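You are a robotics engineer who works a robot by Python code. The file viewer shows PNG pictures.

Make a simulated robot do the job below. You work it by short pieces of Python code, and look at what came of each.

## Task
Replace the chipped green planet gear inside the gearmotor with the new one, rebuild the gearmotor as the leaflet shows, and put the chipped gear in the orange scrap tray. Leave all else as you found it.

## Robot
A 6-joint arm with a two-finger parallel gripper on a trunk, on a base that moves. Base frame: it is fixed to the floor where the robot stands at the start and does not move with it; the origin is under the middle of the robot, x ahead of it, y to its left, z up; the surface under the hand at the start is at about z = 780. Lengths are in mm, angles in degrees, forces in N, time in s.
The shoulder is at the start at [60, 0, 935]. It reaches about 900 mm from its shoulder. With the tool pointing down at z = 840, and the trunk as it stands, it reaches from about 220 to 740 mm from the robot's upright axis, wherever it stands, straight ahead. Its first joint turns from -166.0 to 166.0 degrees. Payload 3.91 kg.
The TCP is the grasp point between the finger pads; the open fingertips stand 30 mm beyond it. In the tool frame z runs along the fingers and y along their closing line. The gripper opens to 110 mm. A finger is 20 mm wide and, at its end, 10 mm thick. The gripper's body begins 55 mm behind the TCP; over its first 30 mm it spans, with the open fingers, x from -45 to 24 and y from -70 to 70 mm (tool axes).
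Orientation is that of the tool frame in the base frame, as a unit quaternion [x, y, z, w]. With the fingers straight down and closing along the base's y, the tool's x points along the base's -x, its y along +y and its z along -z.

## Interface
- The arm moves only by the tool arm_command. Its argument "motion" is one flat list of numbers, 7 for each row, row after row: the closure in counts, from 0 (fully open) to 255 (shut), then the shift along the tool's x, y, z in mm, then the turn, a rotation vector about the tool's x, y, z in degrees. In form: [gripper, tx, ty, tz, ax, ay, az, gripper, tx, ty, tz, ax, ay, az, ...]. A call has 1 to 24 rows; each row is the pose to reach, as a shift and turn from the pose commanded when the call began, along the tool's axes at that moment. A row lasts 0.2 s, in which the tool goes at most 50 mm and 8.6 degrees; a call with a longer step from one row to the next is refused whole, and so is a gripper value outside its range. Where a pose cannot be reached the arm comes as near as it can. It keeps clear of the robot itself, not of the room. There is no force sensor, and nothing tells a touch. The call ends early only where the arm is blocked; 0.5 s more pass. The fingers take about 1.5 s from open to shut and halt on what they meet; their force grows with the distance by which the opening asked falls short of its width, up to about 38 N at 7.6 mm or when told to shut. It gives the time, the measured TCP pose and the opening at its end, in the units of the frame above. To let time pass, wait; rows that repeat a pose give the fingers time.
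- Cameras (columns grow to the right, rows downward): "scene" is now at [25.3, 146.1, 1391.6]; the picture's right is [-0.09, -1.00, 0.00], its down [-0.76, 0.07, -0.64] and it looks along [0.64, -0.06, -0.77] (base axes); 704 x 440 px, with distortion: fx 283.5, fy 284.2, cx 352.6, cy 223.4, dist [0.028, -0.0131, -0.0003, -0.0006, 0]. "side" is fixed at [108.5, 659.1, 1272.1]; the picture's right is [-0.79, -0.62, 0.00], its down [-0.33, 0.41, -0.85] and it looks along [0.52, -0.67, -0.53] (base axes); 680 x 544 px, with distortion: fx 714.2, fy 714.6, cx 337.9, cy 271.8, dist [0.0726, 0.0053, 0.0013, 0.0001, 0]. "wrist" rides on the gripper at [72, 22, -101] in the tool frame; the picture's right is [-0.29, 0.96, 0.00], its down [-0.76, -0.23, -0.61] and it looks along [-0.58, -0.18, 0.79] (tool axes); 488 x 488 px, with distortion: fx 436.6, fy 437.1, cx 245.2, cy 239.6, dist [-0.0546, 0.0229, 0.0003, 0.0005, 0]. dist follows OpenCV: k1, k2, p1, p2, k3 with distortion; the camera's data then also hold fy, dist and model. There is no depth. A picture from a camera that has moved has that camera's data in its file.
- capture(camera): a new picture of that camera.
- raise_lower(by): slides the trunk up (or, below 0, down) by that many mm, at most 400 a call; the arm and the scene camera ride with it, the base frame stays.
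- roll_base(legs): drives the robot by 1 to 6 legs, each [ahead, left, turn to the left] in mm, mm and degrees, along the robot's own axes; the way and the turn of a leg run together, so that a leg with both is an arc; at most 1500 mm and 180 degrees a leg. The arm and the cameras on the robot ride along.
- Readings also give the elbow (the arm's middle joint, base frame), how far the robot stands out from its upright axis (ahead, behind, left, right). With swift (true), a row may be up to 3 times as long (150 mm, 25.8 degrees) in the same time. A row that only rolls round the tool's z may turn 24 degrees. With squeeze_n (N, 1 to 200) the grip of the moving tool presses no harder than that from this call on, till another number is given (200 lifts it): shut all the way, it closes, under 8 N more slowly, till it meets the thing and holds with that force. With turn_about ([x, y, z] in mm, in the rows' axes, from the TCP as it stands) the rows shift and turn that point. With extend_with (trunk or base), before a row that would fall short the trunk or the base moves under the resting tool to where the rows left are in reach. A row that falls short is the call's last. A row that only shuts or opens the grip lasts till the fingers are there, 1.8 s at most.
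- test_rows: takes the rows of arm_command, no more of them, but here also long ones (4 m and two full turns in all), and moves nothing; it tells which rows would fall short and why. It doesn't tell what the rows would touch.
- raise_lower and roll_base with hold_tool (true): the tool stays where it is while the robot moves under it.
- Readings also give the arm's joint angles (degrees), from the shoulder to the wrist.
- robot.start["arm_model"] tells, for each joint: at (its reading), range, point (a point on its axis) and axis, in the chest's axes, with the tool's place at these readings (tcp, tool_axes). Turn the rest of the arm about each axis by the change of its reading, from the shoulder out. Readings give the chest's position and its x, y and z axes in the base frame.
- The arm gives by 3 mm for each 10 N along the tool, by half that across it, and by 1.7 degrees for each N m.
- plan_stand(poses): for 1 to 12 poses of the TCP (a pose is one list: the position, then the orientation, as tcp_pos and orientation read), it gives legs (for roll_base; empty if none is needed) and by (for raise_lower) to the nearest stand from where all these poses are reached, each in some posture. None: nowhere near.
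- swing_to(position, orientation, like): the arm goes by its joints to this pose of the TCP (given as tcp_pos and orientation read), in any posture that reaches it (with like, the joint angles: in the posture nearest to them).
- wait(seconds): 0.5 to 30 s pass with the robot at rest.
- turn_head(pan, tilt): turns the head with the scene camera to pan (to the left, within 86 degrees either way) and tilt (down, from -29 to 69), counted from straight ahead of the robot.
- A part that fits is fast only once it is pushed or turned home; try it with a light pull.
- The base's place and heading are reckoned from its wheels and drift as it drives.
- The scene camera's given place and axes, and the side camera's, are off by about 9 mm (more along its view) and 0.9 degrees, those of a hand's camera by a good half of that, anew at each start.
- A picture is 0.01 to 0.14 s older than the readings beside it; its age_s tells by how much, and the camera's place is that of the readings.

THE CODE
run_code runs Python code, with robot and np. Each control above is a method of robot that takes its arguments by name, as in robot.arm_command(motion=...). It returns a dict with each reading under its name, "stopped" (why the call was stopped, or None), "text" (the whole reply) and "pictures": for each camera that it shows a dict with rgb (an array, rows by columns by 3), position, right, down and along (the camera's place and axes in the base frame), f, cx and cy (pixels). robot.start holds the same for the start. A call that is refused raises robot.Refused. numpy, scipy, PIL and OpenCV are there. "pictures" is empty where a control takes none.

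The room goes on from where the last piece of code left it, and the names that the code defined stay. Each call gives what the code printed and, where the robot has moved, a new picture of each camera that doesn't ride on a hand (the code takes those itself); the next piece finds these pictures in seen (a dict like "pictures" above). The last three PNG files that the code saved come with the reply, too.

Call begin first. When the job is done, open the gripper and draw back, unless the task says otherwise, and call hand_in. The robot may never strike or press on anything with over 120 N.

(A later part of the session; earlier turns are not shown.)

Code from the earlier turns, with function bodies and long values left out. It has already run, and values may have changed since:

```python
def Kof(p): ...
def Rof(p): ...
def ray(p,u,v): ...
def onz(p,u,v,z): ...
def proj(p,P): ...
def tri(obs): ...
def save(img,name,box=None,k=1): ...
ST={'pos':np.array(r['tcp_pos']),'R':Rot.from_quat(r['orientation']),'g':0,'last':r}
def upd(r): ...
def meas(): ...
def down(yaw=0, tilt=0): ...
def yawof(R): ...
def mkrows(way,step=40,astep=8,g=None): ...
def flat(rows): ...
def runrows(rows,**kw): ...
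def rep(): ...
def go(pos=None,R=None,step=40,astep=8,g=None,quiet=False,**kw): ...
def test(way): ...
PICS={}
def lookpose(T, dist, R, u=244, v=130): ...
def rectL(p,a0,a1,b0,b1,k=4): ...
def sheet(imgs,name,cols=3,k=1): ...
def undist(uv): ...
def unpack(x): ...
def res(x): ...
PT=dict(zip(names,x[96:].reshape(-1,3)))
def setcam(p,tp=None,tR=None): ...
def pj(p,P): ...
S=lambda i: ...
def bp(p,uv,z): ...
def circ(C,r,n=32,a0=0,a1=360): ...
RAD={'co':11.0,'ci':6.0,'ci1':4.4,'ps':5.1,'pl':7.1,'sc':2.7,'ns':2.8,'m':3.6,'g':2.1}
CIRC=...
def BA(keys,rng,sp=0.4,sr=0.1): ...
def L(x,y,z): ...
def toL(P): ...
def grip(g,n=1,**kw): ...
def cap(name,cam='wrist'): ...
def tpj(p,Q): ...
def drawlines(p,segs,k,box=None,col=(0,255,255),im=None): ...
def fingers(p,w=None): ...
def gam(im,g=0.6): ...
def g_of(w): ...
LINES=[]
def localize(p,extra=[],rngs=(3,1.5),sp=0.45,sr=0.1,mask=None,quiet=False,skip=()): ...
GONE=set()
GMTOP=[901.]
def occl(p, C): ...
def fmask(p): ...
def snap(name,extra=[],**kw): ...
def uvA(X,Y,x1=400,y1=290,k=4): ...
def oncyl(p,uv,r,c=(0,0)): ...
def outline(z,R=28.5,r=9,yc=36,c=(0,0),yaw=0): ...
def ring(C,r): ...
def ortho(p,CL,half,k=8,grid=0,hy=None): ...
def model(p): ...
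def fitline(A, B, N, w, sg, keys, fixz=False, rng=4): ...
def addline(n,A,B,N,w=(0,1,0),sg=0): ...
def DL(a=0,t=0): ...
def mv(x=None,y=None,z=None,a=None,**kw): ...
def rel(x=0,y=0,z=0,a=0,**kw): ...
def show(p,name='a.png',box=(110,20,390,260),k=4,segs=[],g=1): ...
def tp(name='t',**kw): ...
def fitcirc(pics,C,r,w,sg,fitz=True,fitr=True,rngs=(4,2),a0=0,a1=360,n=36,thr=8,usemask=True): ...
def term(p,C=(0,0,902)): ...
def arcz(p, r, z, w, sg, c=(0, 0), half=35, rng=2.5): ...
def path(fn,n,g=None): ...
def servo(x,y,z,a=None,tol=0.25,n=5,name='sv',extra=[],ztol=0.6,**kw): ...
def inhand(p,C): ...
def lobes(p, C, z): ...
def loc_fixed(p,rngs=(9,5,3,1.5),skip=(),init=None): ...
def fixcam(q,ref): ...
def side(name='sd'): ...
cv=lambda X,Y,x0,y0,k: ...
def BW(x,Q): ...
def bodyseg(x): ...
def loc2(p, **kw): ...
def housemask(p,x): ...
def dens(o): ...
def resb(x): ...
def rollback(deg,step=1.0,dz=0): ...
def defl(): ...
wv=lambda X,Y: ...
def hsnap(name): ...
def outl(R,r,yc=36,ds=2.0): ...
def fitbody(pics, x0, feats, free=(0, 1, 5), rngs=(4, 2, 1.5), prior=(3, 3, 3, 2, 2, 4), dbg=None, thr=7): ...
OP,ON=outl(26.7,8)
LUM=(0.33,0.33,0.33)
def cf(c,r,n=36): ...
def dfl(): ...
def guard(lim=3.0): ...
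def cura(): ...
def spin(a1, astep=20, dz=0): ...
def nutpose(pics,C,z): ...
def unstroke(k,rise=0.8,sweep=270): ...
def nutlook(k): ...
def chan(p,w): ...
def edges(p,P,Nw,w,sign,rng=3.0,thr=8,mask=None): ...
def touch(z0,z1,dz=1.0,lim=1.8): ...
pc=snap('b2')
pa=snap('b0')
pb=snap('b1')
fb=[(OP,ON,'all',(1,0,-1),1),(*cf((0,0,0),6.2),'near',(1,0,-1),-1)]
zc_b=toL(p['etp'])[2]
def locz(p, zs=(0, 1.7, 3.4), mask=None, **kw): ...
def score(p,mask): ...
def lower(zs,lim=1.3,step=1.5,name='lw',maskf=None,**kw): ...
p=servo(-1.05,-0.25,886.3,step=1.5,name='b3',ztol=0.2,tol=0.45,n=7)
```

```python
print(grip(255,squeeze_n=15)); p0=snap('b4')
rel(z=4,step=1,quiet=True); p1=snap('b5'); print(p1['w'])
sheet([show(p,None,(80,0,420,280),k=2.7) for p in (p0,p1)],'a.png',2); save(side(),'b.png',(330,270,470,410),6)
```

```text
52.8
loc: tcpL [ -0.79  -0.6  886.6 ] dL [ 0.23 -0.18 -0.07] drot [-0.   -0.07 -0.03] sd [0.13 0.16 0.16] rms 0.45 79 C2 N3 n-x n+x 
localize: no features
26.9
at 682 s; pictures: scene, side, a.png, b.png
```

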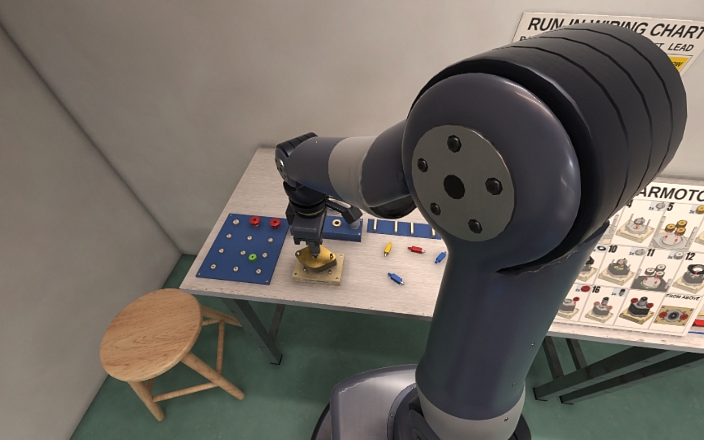

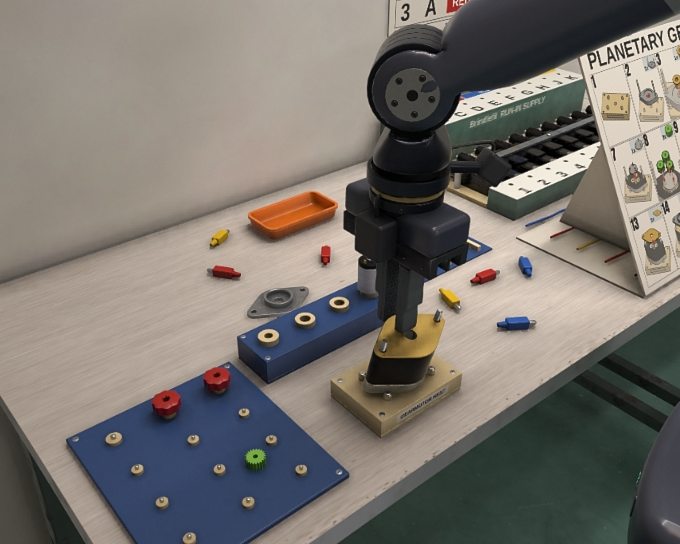

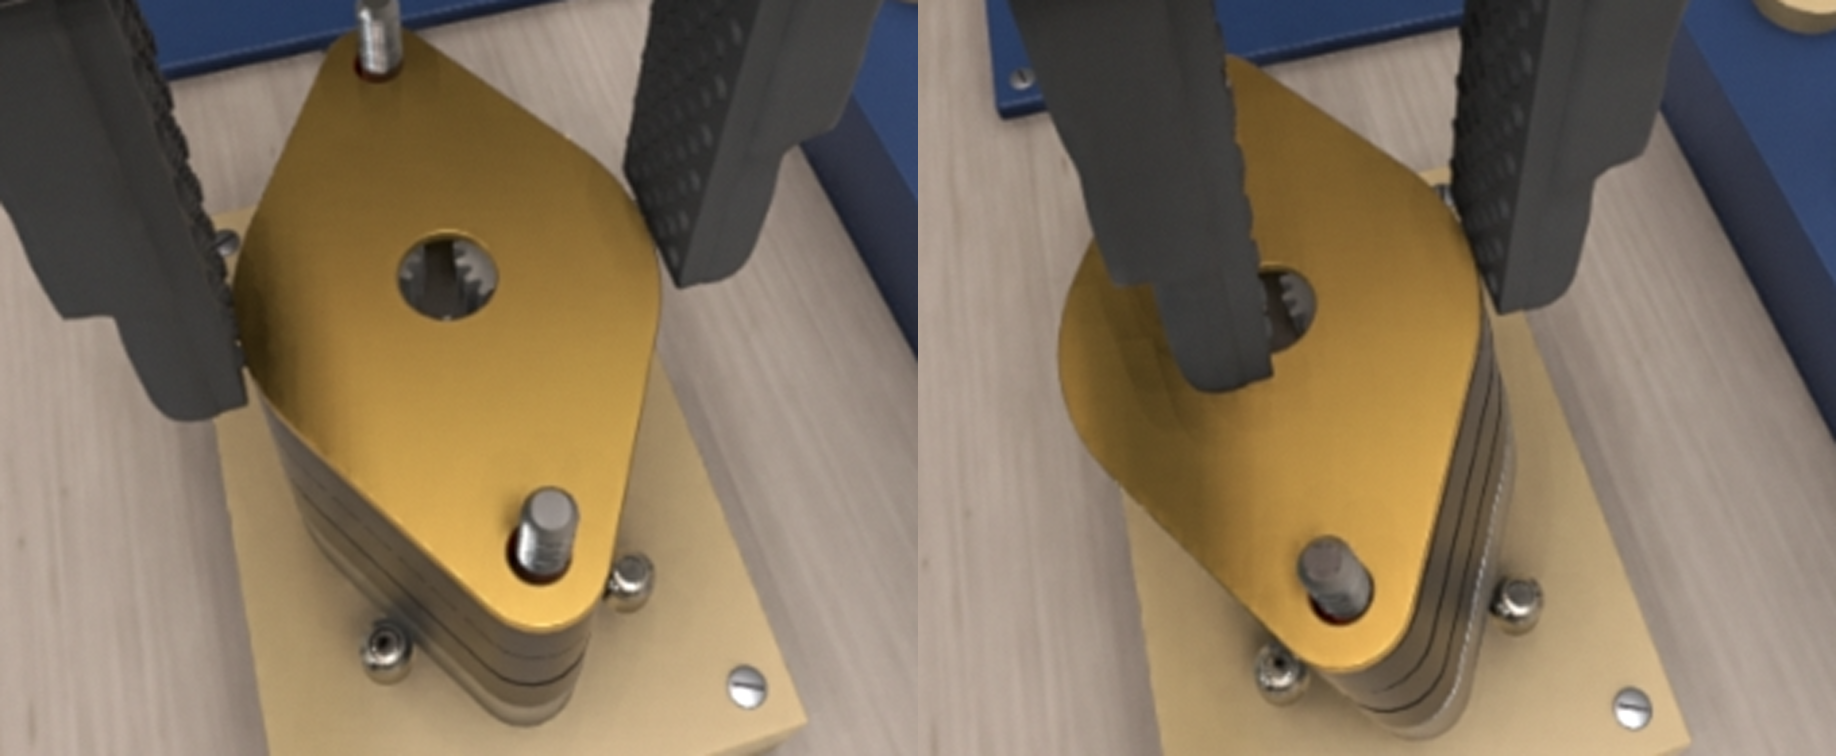

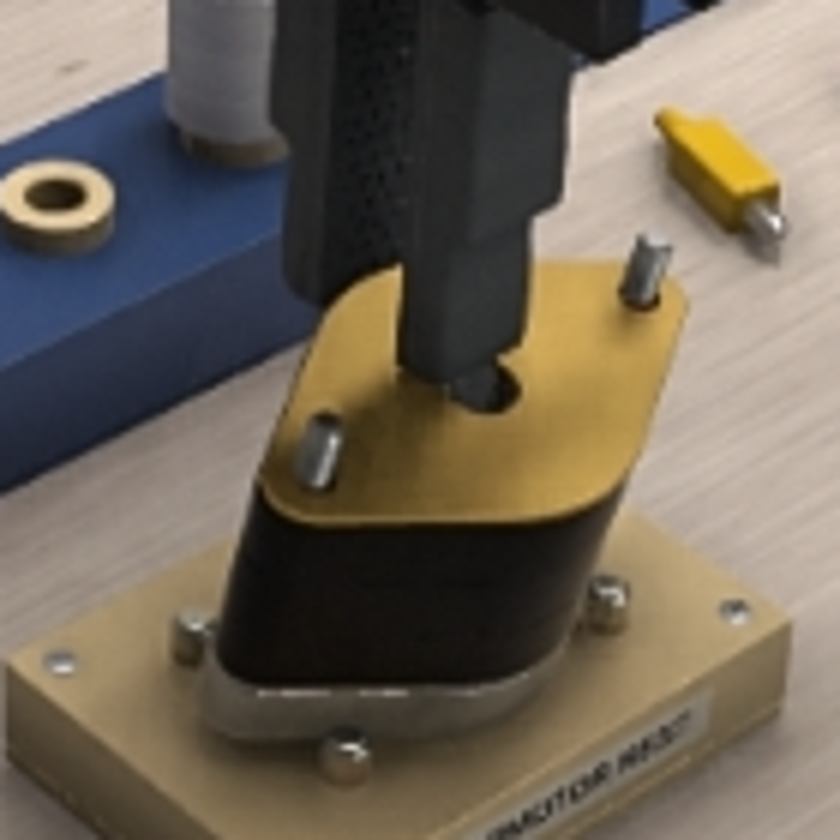

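```python
defl(); ss=[]
for w in (30.5,34,37.5,41,44.5,48,51.5,55,60):
    print(grip(g_of(w)),end=' '); 
    if w in (34,41,48,60): ss.append(side()); defl()
sheet([q['rgb'][280:420,330:470] for q in ss],'b.png',4,3.2)
```

```text
defl L [2.31 0.16 2.63] rot [ 0.17 -0.71  0.04]
31.3 34.7 defl L [ 1.39 -0.76  2.03] rot [ 0.22 -0.46 -0.28]
38.3 41.5 defl L [ 0.88  0.56 -0.67] rot [ 0.16  0.02 -0.28]
44.8 48.3 defl L [ 0.19  0.92 -1.57] rot [ 0.02 -0.16  0.04]
51.3 55.2 60.2 defl L [-0.08  0.75  0.53] rot [ 0.34 -0.12  0.04]
at 689 s; pictures: scene, side, b.png
```

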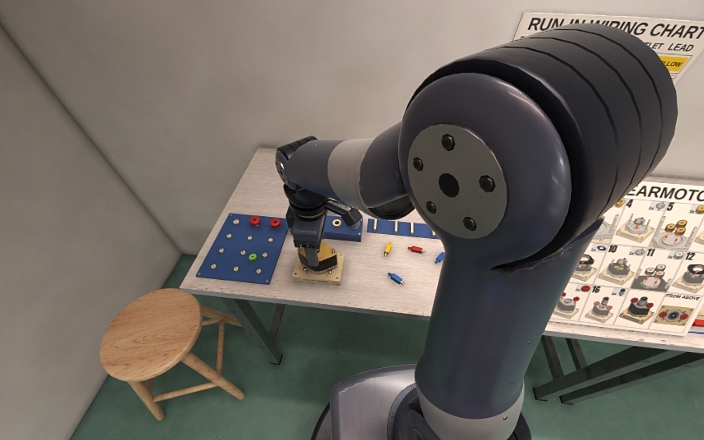

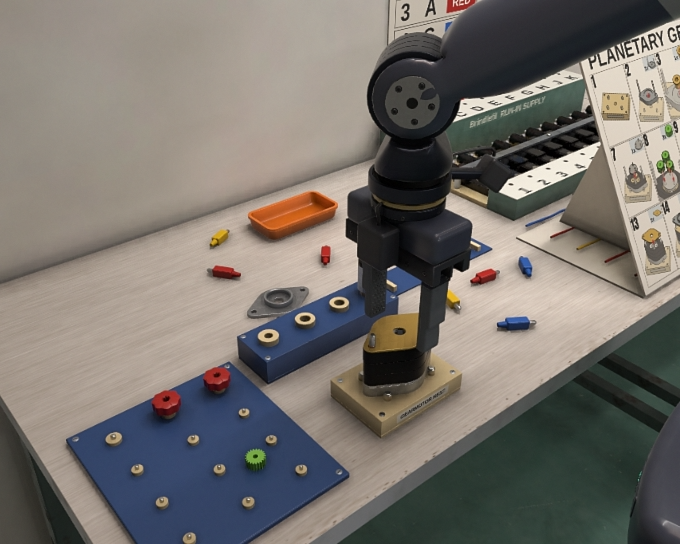

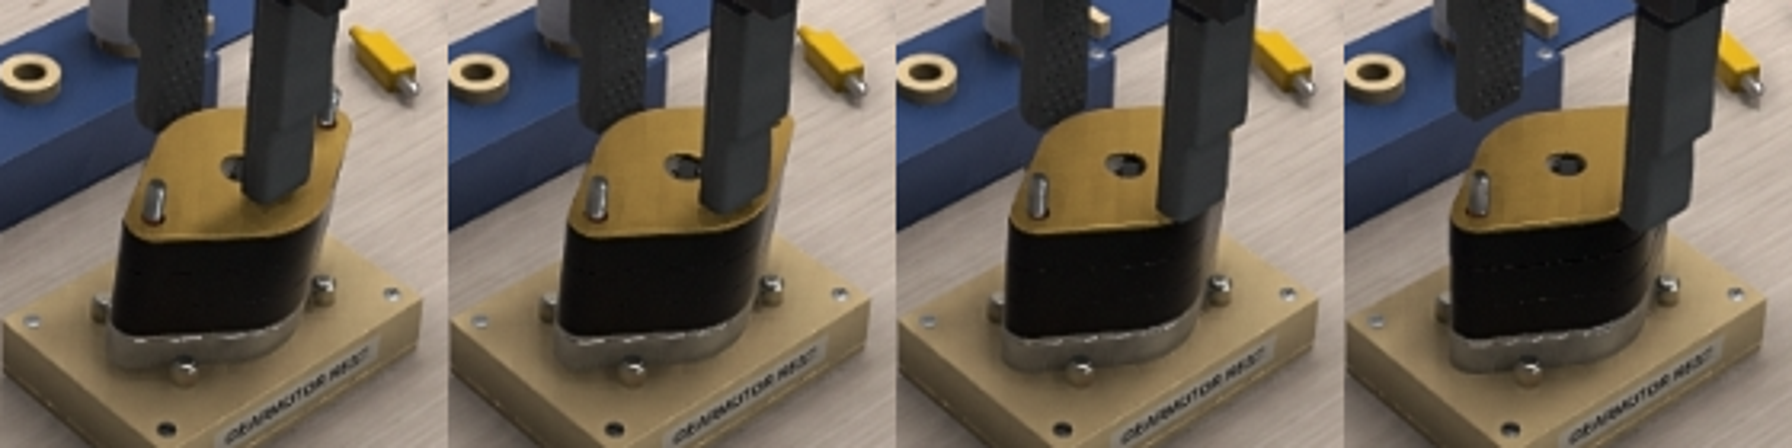

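```python
def views(tag,z=925,w=75,angs=(90,0,-90),off=12):
    mv(z=max(z,toL(ST['pos'])[2]),step=12,quiet=True); grip(g_of(w)); o=[]
    for a in angs:
        u=np.radians(a); spin(a); mv(-off*np.cos(u),-off*np.sin(u),z,quiet=True); o.append(snap(tag+'_%d'%a,quiet=True))
    return o
vs=views('b6',angs=(180,90,0,-90))
fb=[(OP,ON,'far',(1,0,-1),1),(OP+[0,0,-2.1],ON,'near',(1,0,-1),1),(*cf((0,0,0),6.2),'near',(1,0,-1),-1)]
xb=fitbody(vs,np.r_[-1,-0.5,856,0,0,0.5],fb,free=(0,1,2,3,4,5),rngs=(4,2,1.5))
xb_=fitbody([PICS[k] for k in ('b0','b1','b2')],np.r_[-1,-0.5,856,0,0,0.5],fb,free=(0,1,2,3,4,5),rngs=(4,2,1.5))
fbase=[(OP,ON,'near',(1,0,0),0),(OP+[0,0,13.6],ON,'near',LUM,0)]
x2=fitbody(vs,np.r_[0,0,800.3,0,0,0.5],fbase,free=(0,1,2,3,4,5),rngs=(2.5,1.5))
sheet([show(p,None,(100,0,400,250),k=3,g=0.8) for p in vs],'a.png',2)
```

```text
fit [  0.15  -0.43 856.38  -0.25  -0.05   1.05] n 402 rms 0.62 sd [0.02 0.03 0.04 0.1  0.13 0.07]
fit [ -0.95  -0.3  856.48   0.1   -0.13   1.32] n 286 rms 0.57 sd [0.02 0.03 0.05 0.13 0.17 0.08]
fit [ -0.16  -0.73 800.64  -1.55  -1.08   0.62] n 243 rms 0.69 sd [0.04 0.08 0.1  0.26 0.18 0.07]
at 701 s; pictures: scene, side, a.png
```

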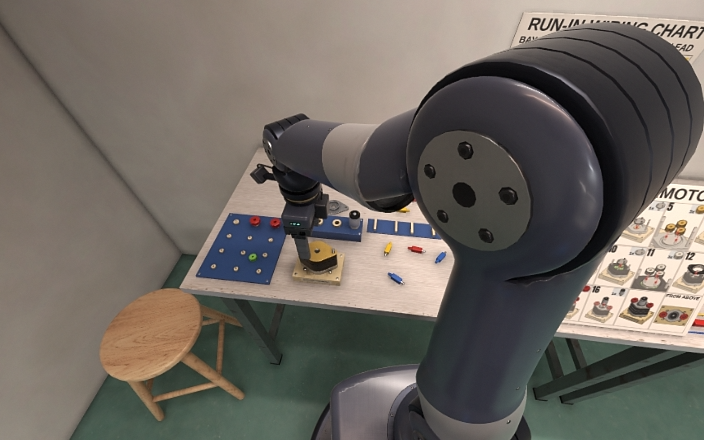

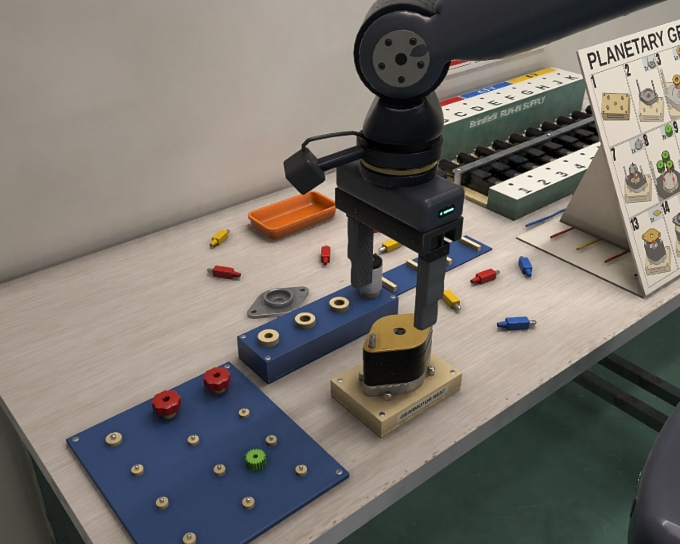

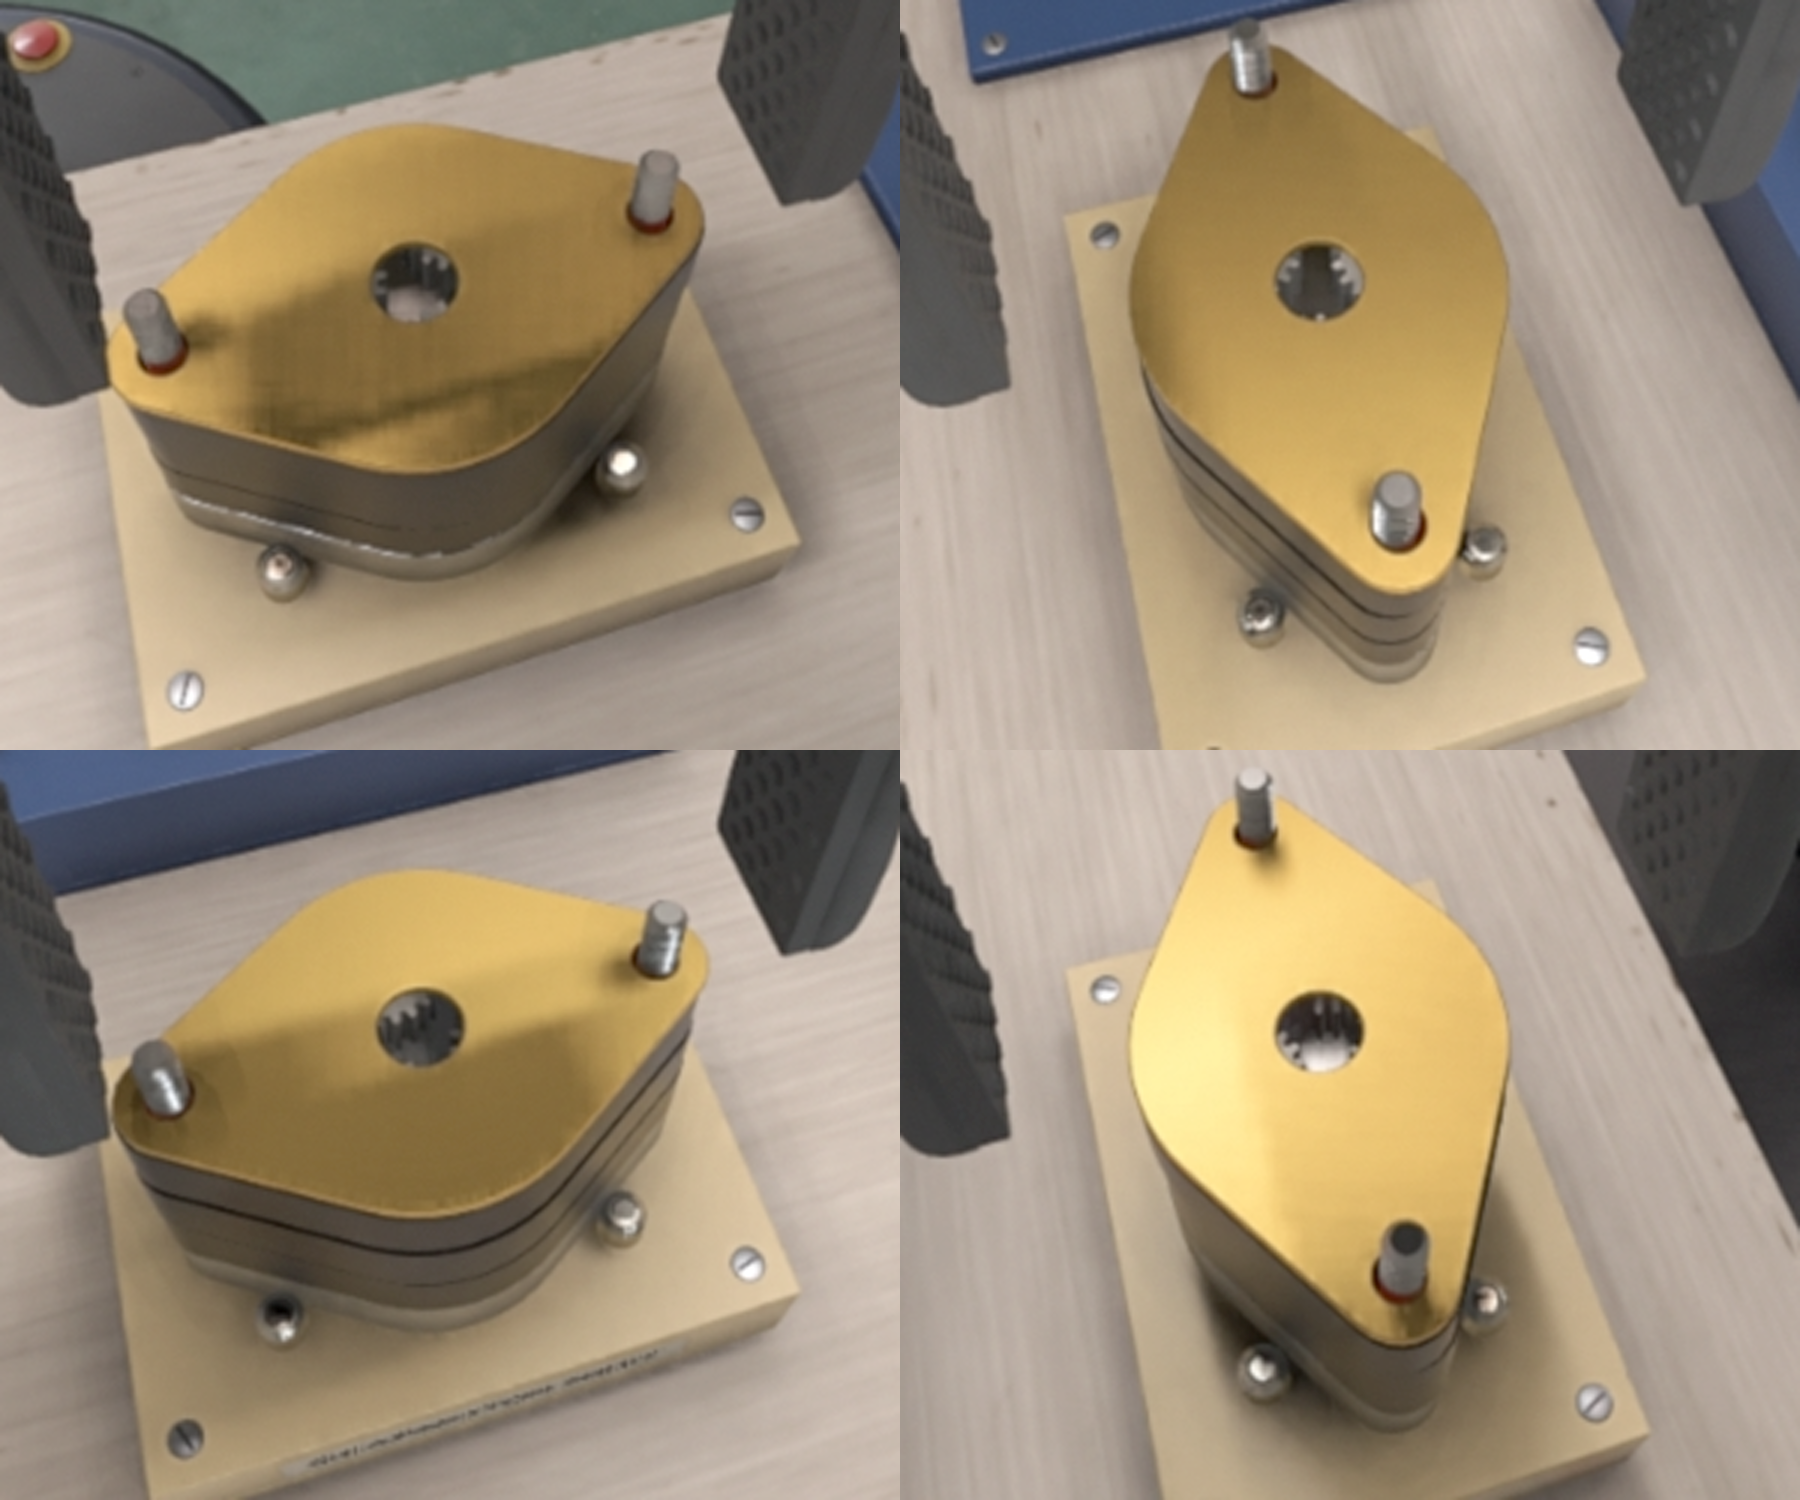

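```python
def hold(w,force=25):
    # close only so far that a slip cannot run on
    return grip(g_of(w-force*7.6/38),squeeze_n=200)
spin(91); grip(g_of(63)); mv(0.15,-0.43,895,91.1,step=15,quiet=True)
p=servo(0.15,-0.43,876.5,step=4,name='r0',n=3,tol=0.35); guard(2.5)
grip(g_of(56)); print(hold(53.4,28)); p0=snap('r1')
rel(z=3,step=1,quiet=True); p1=snap('r2'); print(p1['w']); q1=side()
sheet([show(p,None,(80,0,420,280),k=2.7) for p in (p0,p1)],'a.png',2); save(q1,'b.png',(330,270,470,410),6)
```

```text
servo 1 tcpL [  0.22  -0.19 876.47] cmd [  0.23  -0.08 876.84] drot [-0.03  0.02  0.15]
53.3
loc: tcpL [  0.23  -0.32 876.48] dL [-0.   -0.24 -0.37] drot [-0.02  0.05  0.08] sd [0.11 0.14 0.15] rms 0.47 77 C2 N3 n-x n+x n-y 
loc: tcpL [  0.4   -0.41 878.52] dL [ 0.16 -0.33 -1.32] drot [-0.03  0.1   0.11] sd [0.11 0.14 0.16] rms 0.46 77 C2 N3 n-x n+x n-y 
53.3
at 713 s; pictures: scene, side, a.png, b.png
```

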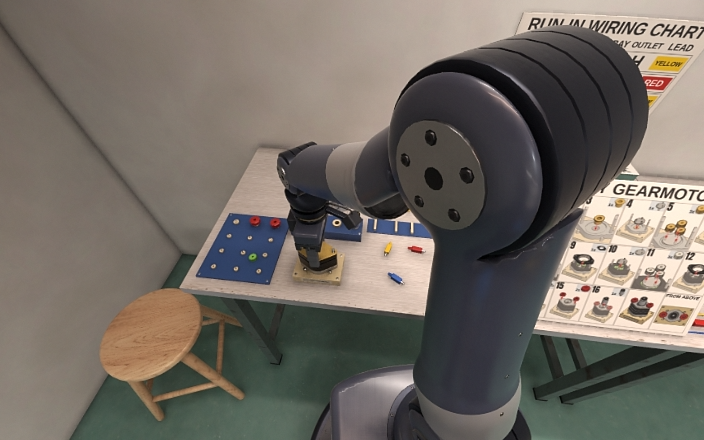

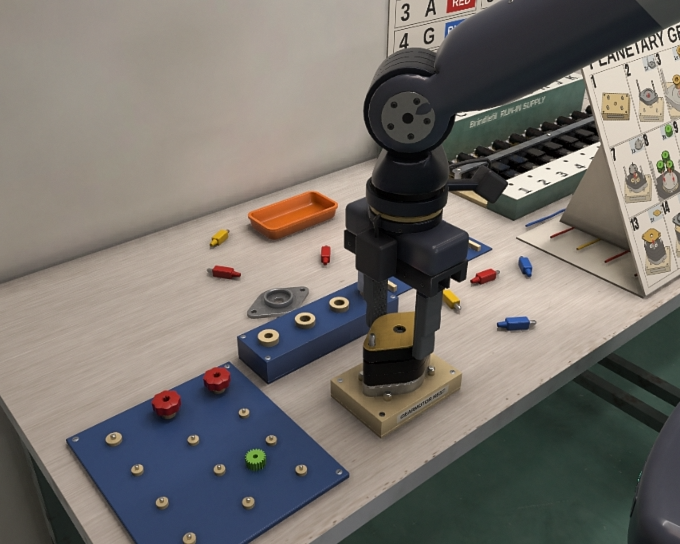

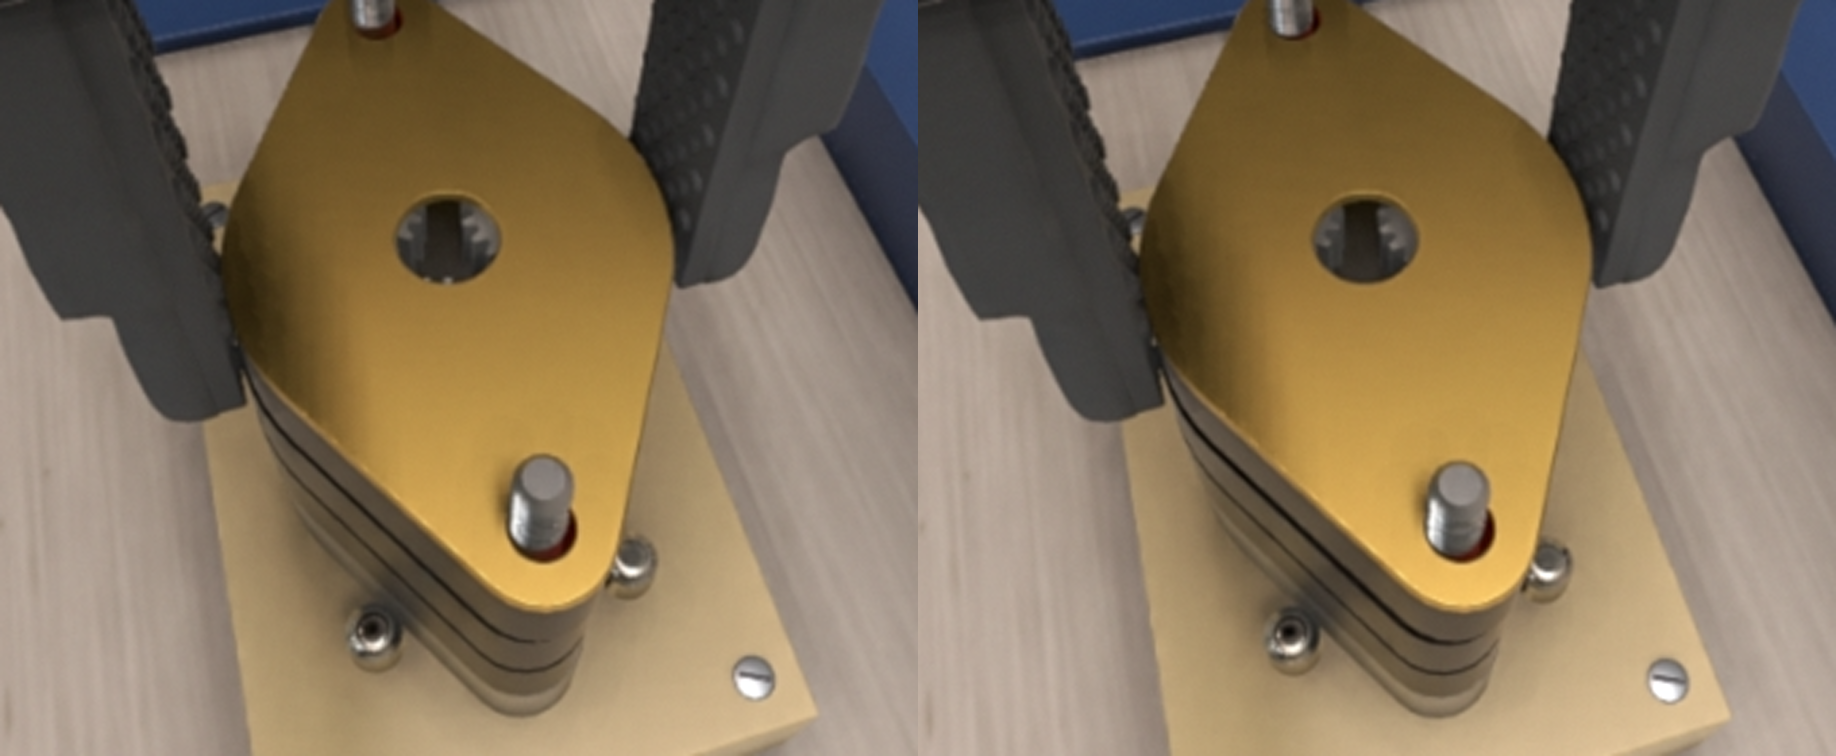

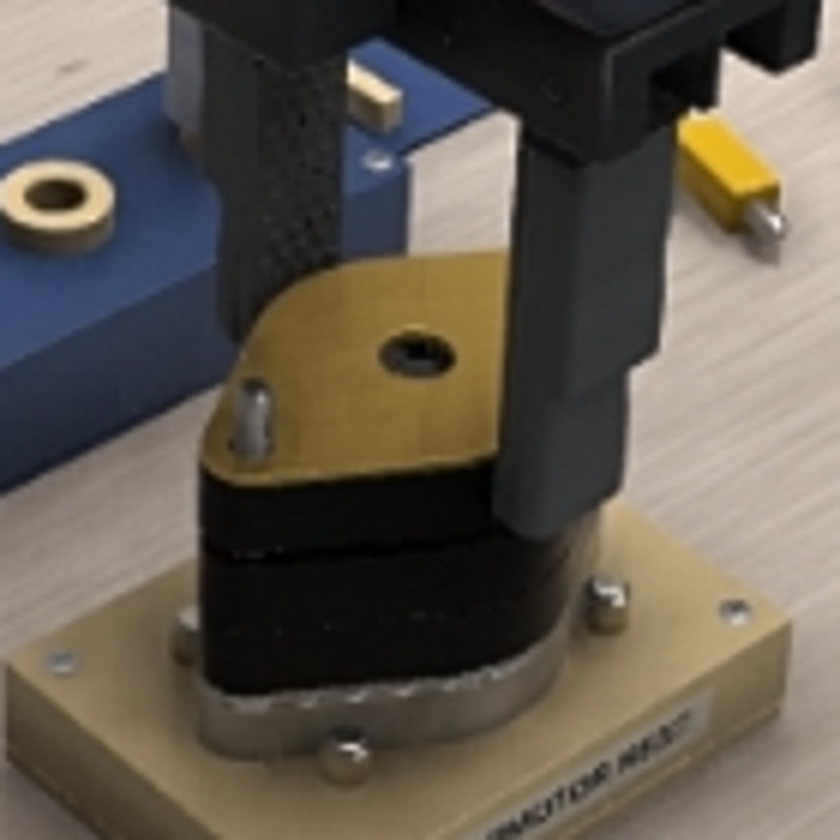

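```python
rel(x=-0.4,z=4,step=1,quiet=True); p1=snap('r3'); q1=side()
rel(z=6,step=1,quiet=True); p2=snap('r4'); q2=side()
sheet([show(p,None,(140,0,380,260),k=3.5) for p in (p1,p2)],'a.png',2); sheet([q['rgb'][270:410,330:470] for q in (q1,q2)],'b.png',2,6)
```

```text
loc: tcpL [  0.31   0.22 882.66] dL [ 0.47  0.3  -1.19] drot [0.   0.07 0.13] sd [0.12 0.15 0.16] rms 0.46 80 C2 N3 n-x n+x 
loc: tcpL [ -0.07   0.1  888.88] dL [ 0.1   0.18 -0.96] drot [0.   0.08 0.1 ] sd [0.13 0.16 0.16] rms 0.39 81 C2 N3 n-x n+x
at 717 s; pictures: scene, side, a.png, b.png
```

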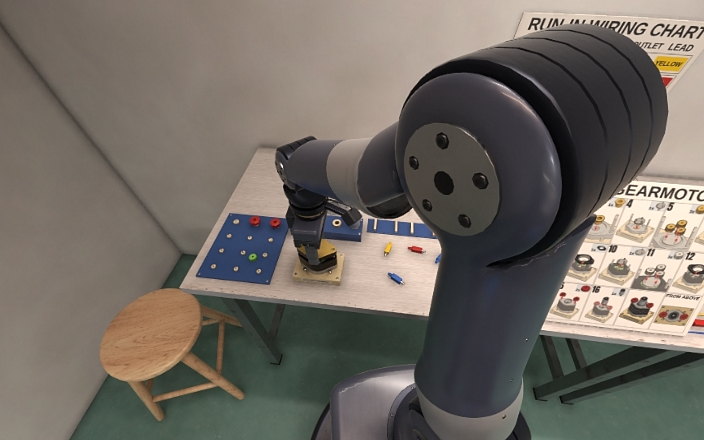

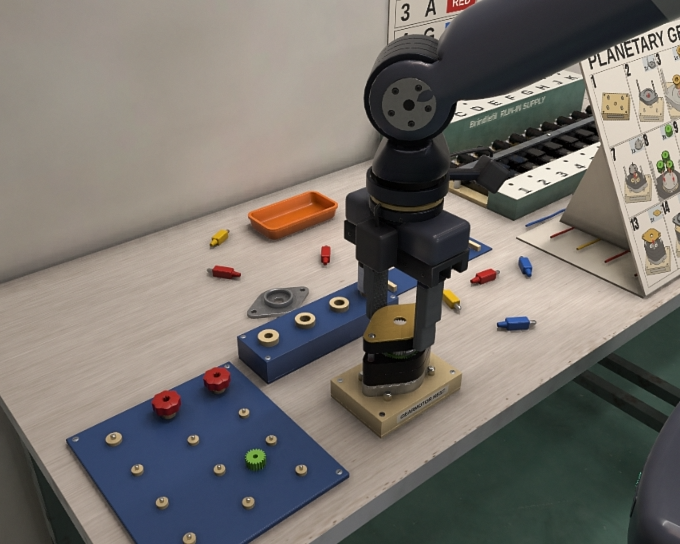

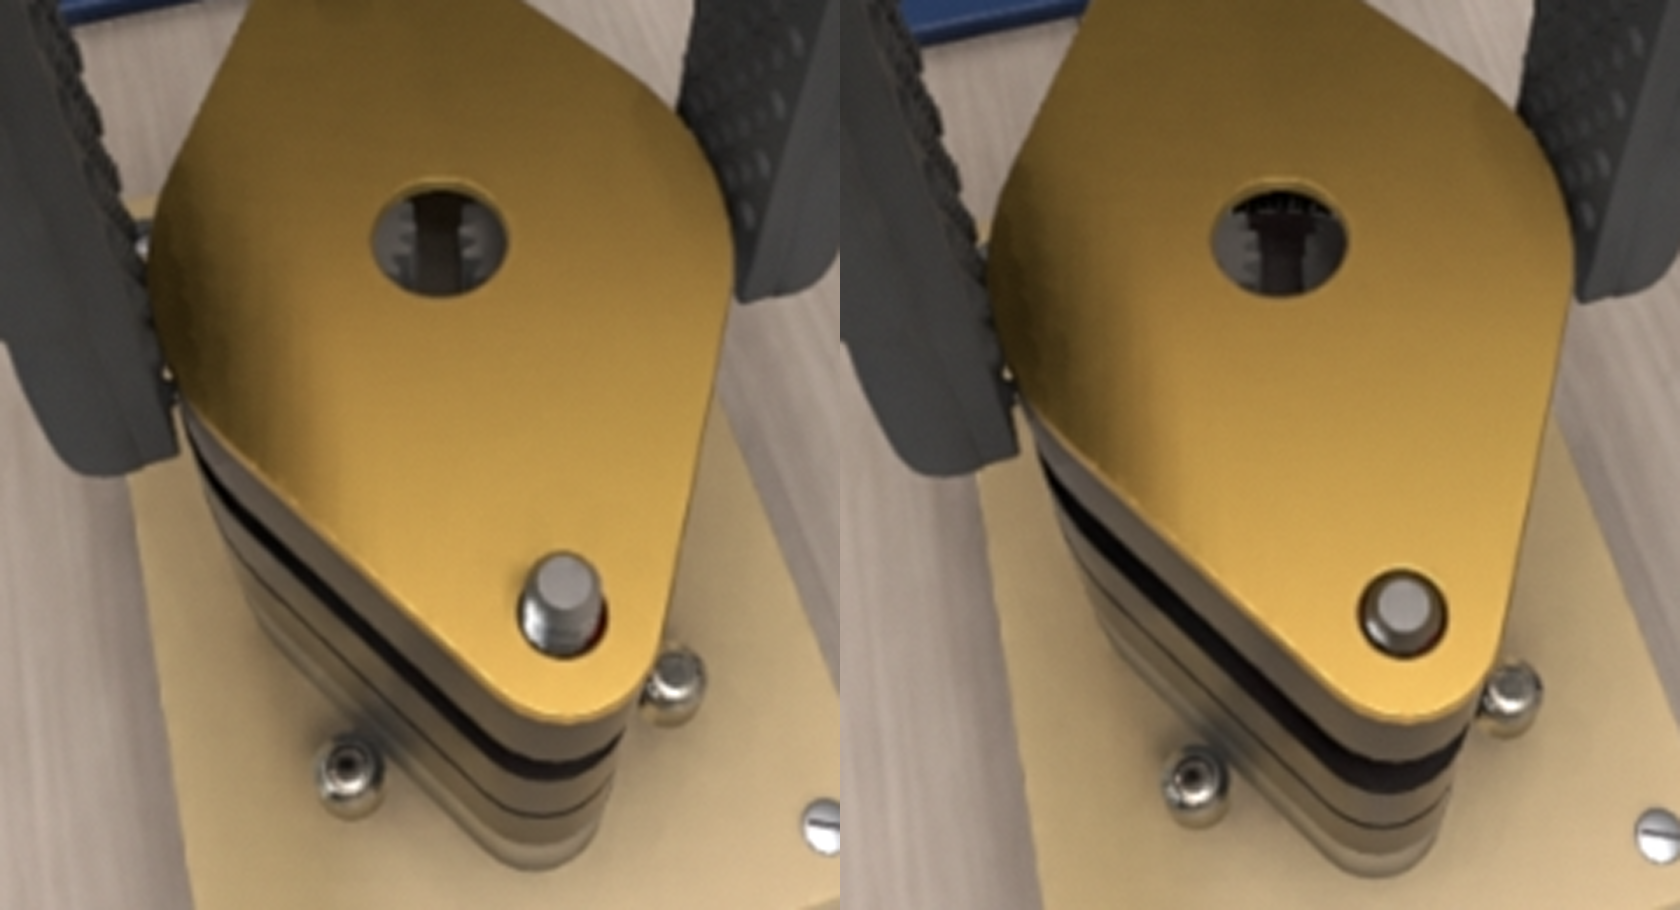

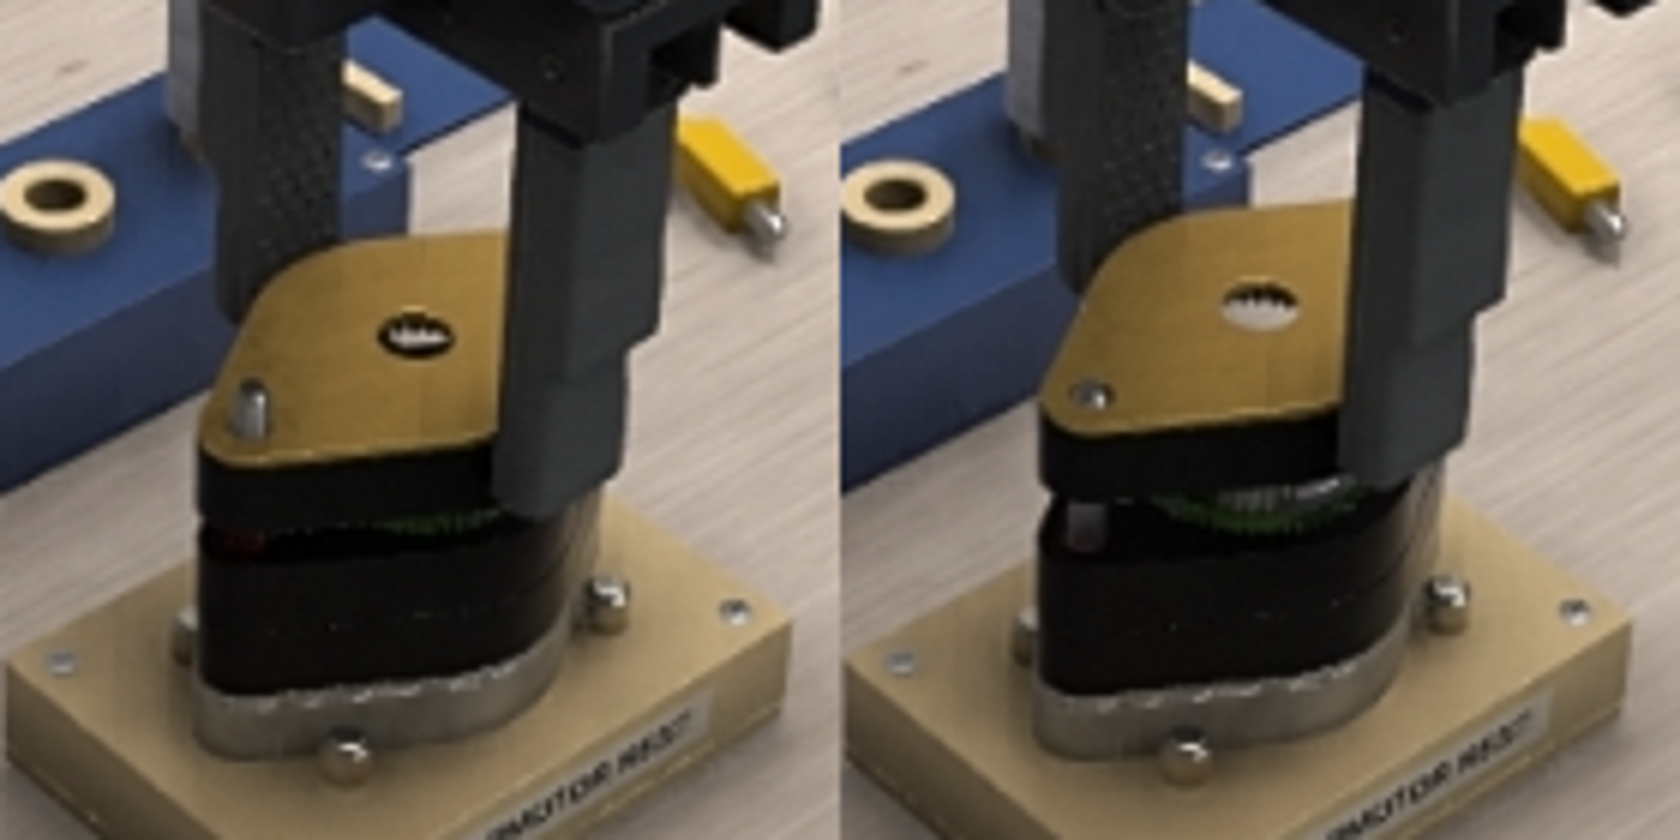

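```python
rel(z=10,step=2,quiet=True); guard(2.5); rel(z=10,step=2,quiet=True); guard(2.5); rel(z=25,step=8,quiet=True); p=snap('r5'); GMTOP[0]=854
mv(149.5,-150.9,935,90,quiet=True); mv(z=850,step=20,quiet=True); p=snap('r6'); show(p,'a.png',(60,0,440,300),3)
mv(z=832,step=6,quiet=True); p=lower((828,826,824.6,823.6))
```

```text
loc: tcpL [ -0.57  -0.46 934.74] dL [-0.41 -0.38 -0.1 ] drot [-0.    0.14  0.13] sd [0.15 0.12 0.12] rms 0.40 172 C2 C3 G P12 P32 n-x n+x 
localize: no features
localize: no features
 z 828.0 tcpL [ 149.55 -150.9   826.93] dz -1.07 (meas -0.3) w 53.3 sc 0 drot [0. 0. 0.]
 z 826.0 tcpL [ 149.25 -150.24  824.97] dz -1.03 (meas -0.0) w 53.3 sc 0 drot [0.01 0.   0.  ]
localize: no features
 z 824.6 tcpL [ 149.5 -150.9  824.6] dz 0.00 (meas -0.1) w 53.3 sc 0 drot [0. 0. 0.]
localize: no features
localize: no features
 z 823.6 tcpL [ 149.5 -150.9  823.6] dz 0.00 (meas 0.9) w 53.3 sc 0 drot [0. 0. 0.]
at 731 s; pictures: scene, side, a.png
```

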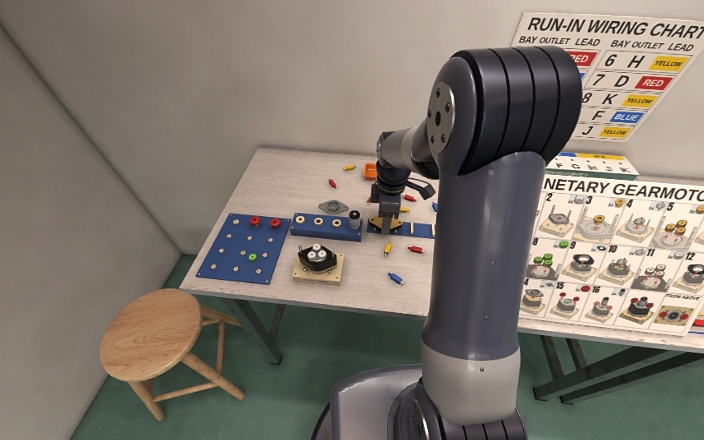

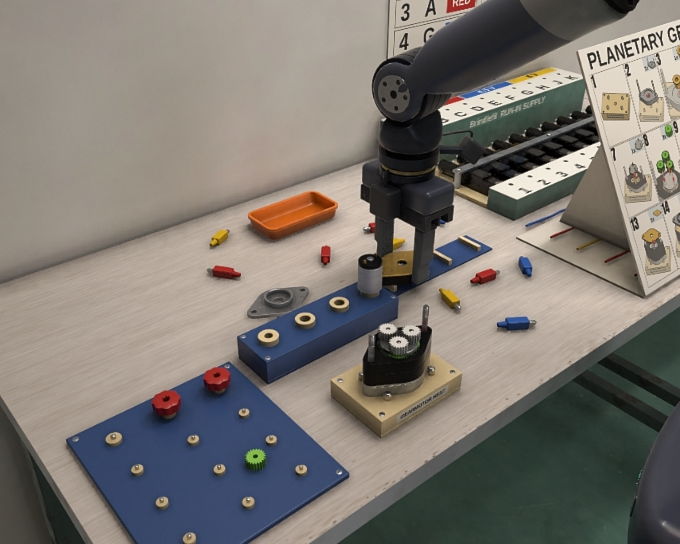

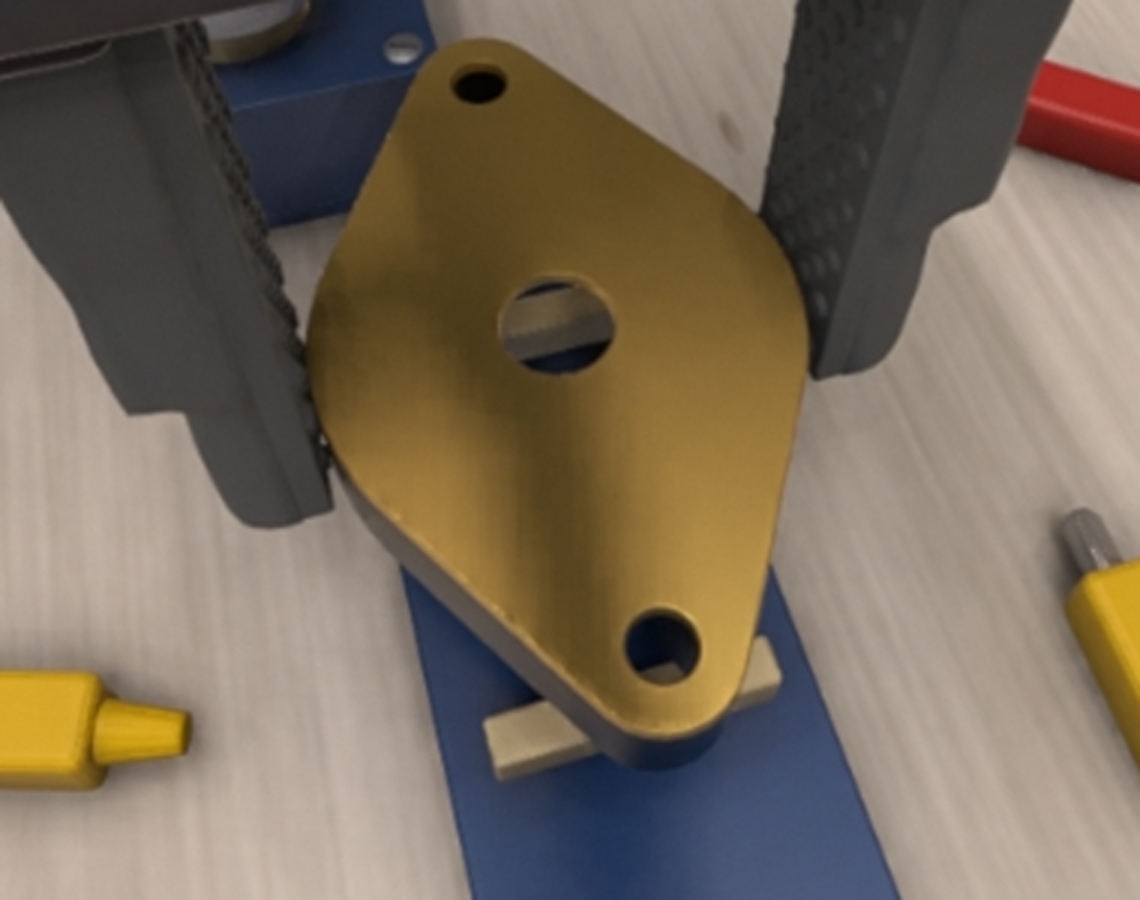

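```python
mv(z=824.4,quiet=True); grip(g_of(62)); p=cap('r7'); mv(z=850,step=8,quiet=True); p=cap('r8'); mv(z=935,step=25,quiet=True); mv(0,-10,935,quiet=True)
vs=views('w0',z=912,angs=(180,90,0,-90),off=14)
sheet([gam(ortho(p,(0,0,853.3),27,14,5,30),0.9) for p in vs],'a.png',2)
sheet([show(p,None,(100,0,400,250),k=3,g=0.8) for p in vs],'b.png',2)
```

```text
at 748 s; pictures: scene, side, a.png, b.png
```

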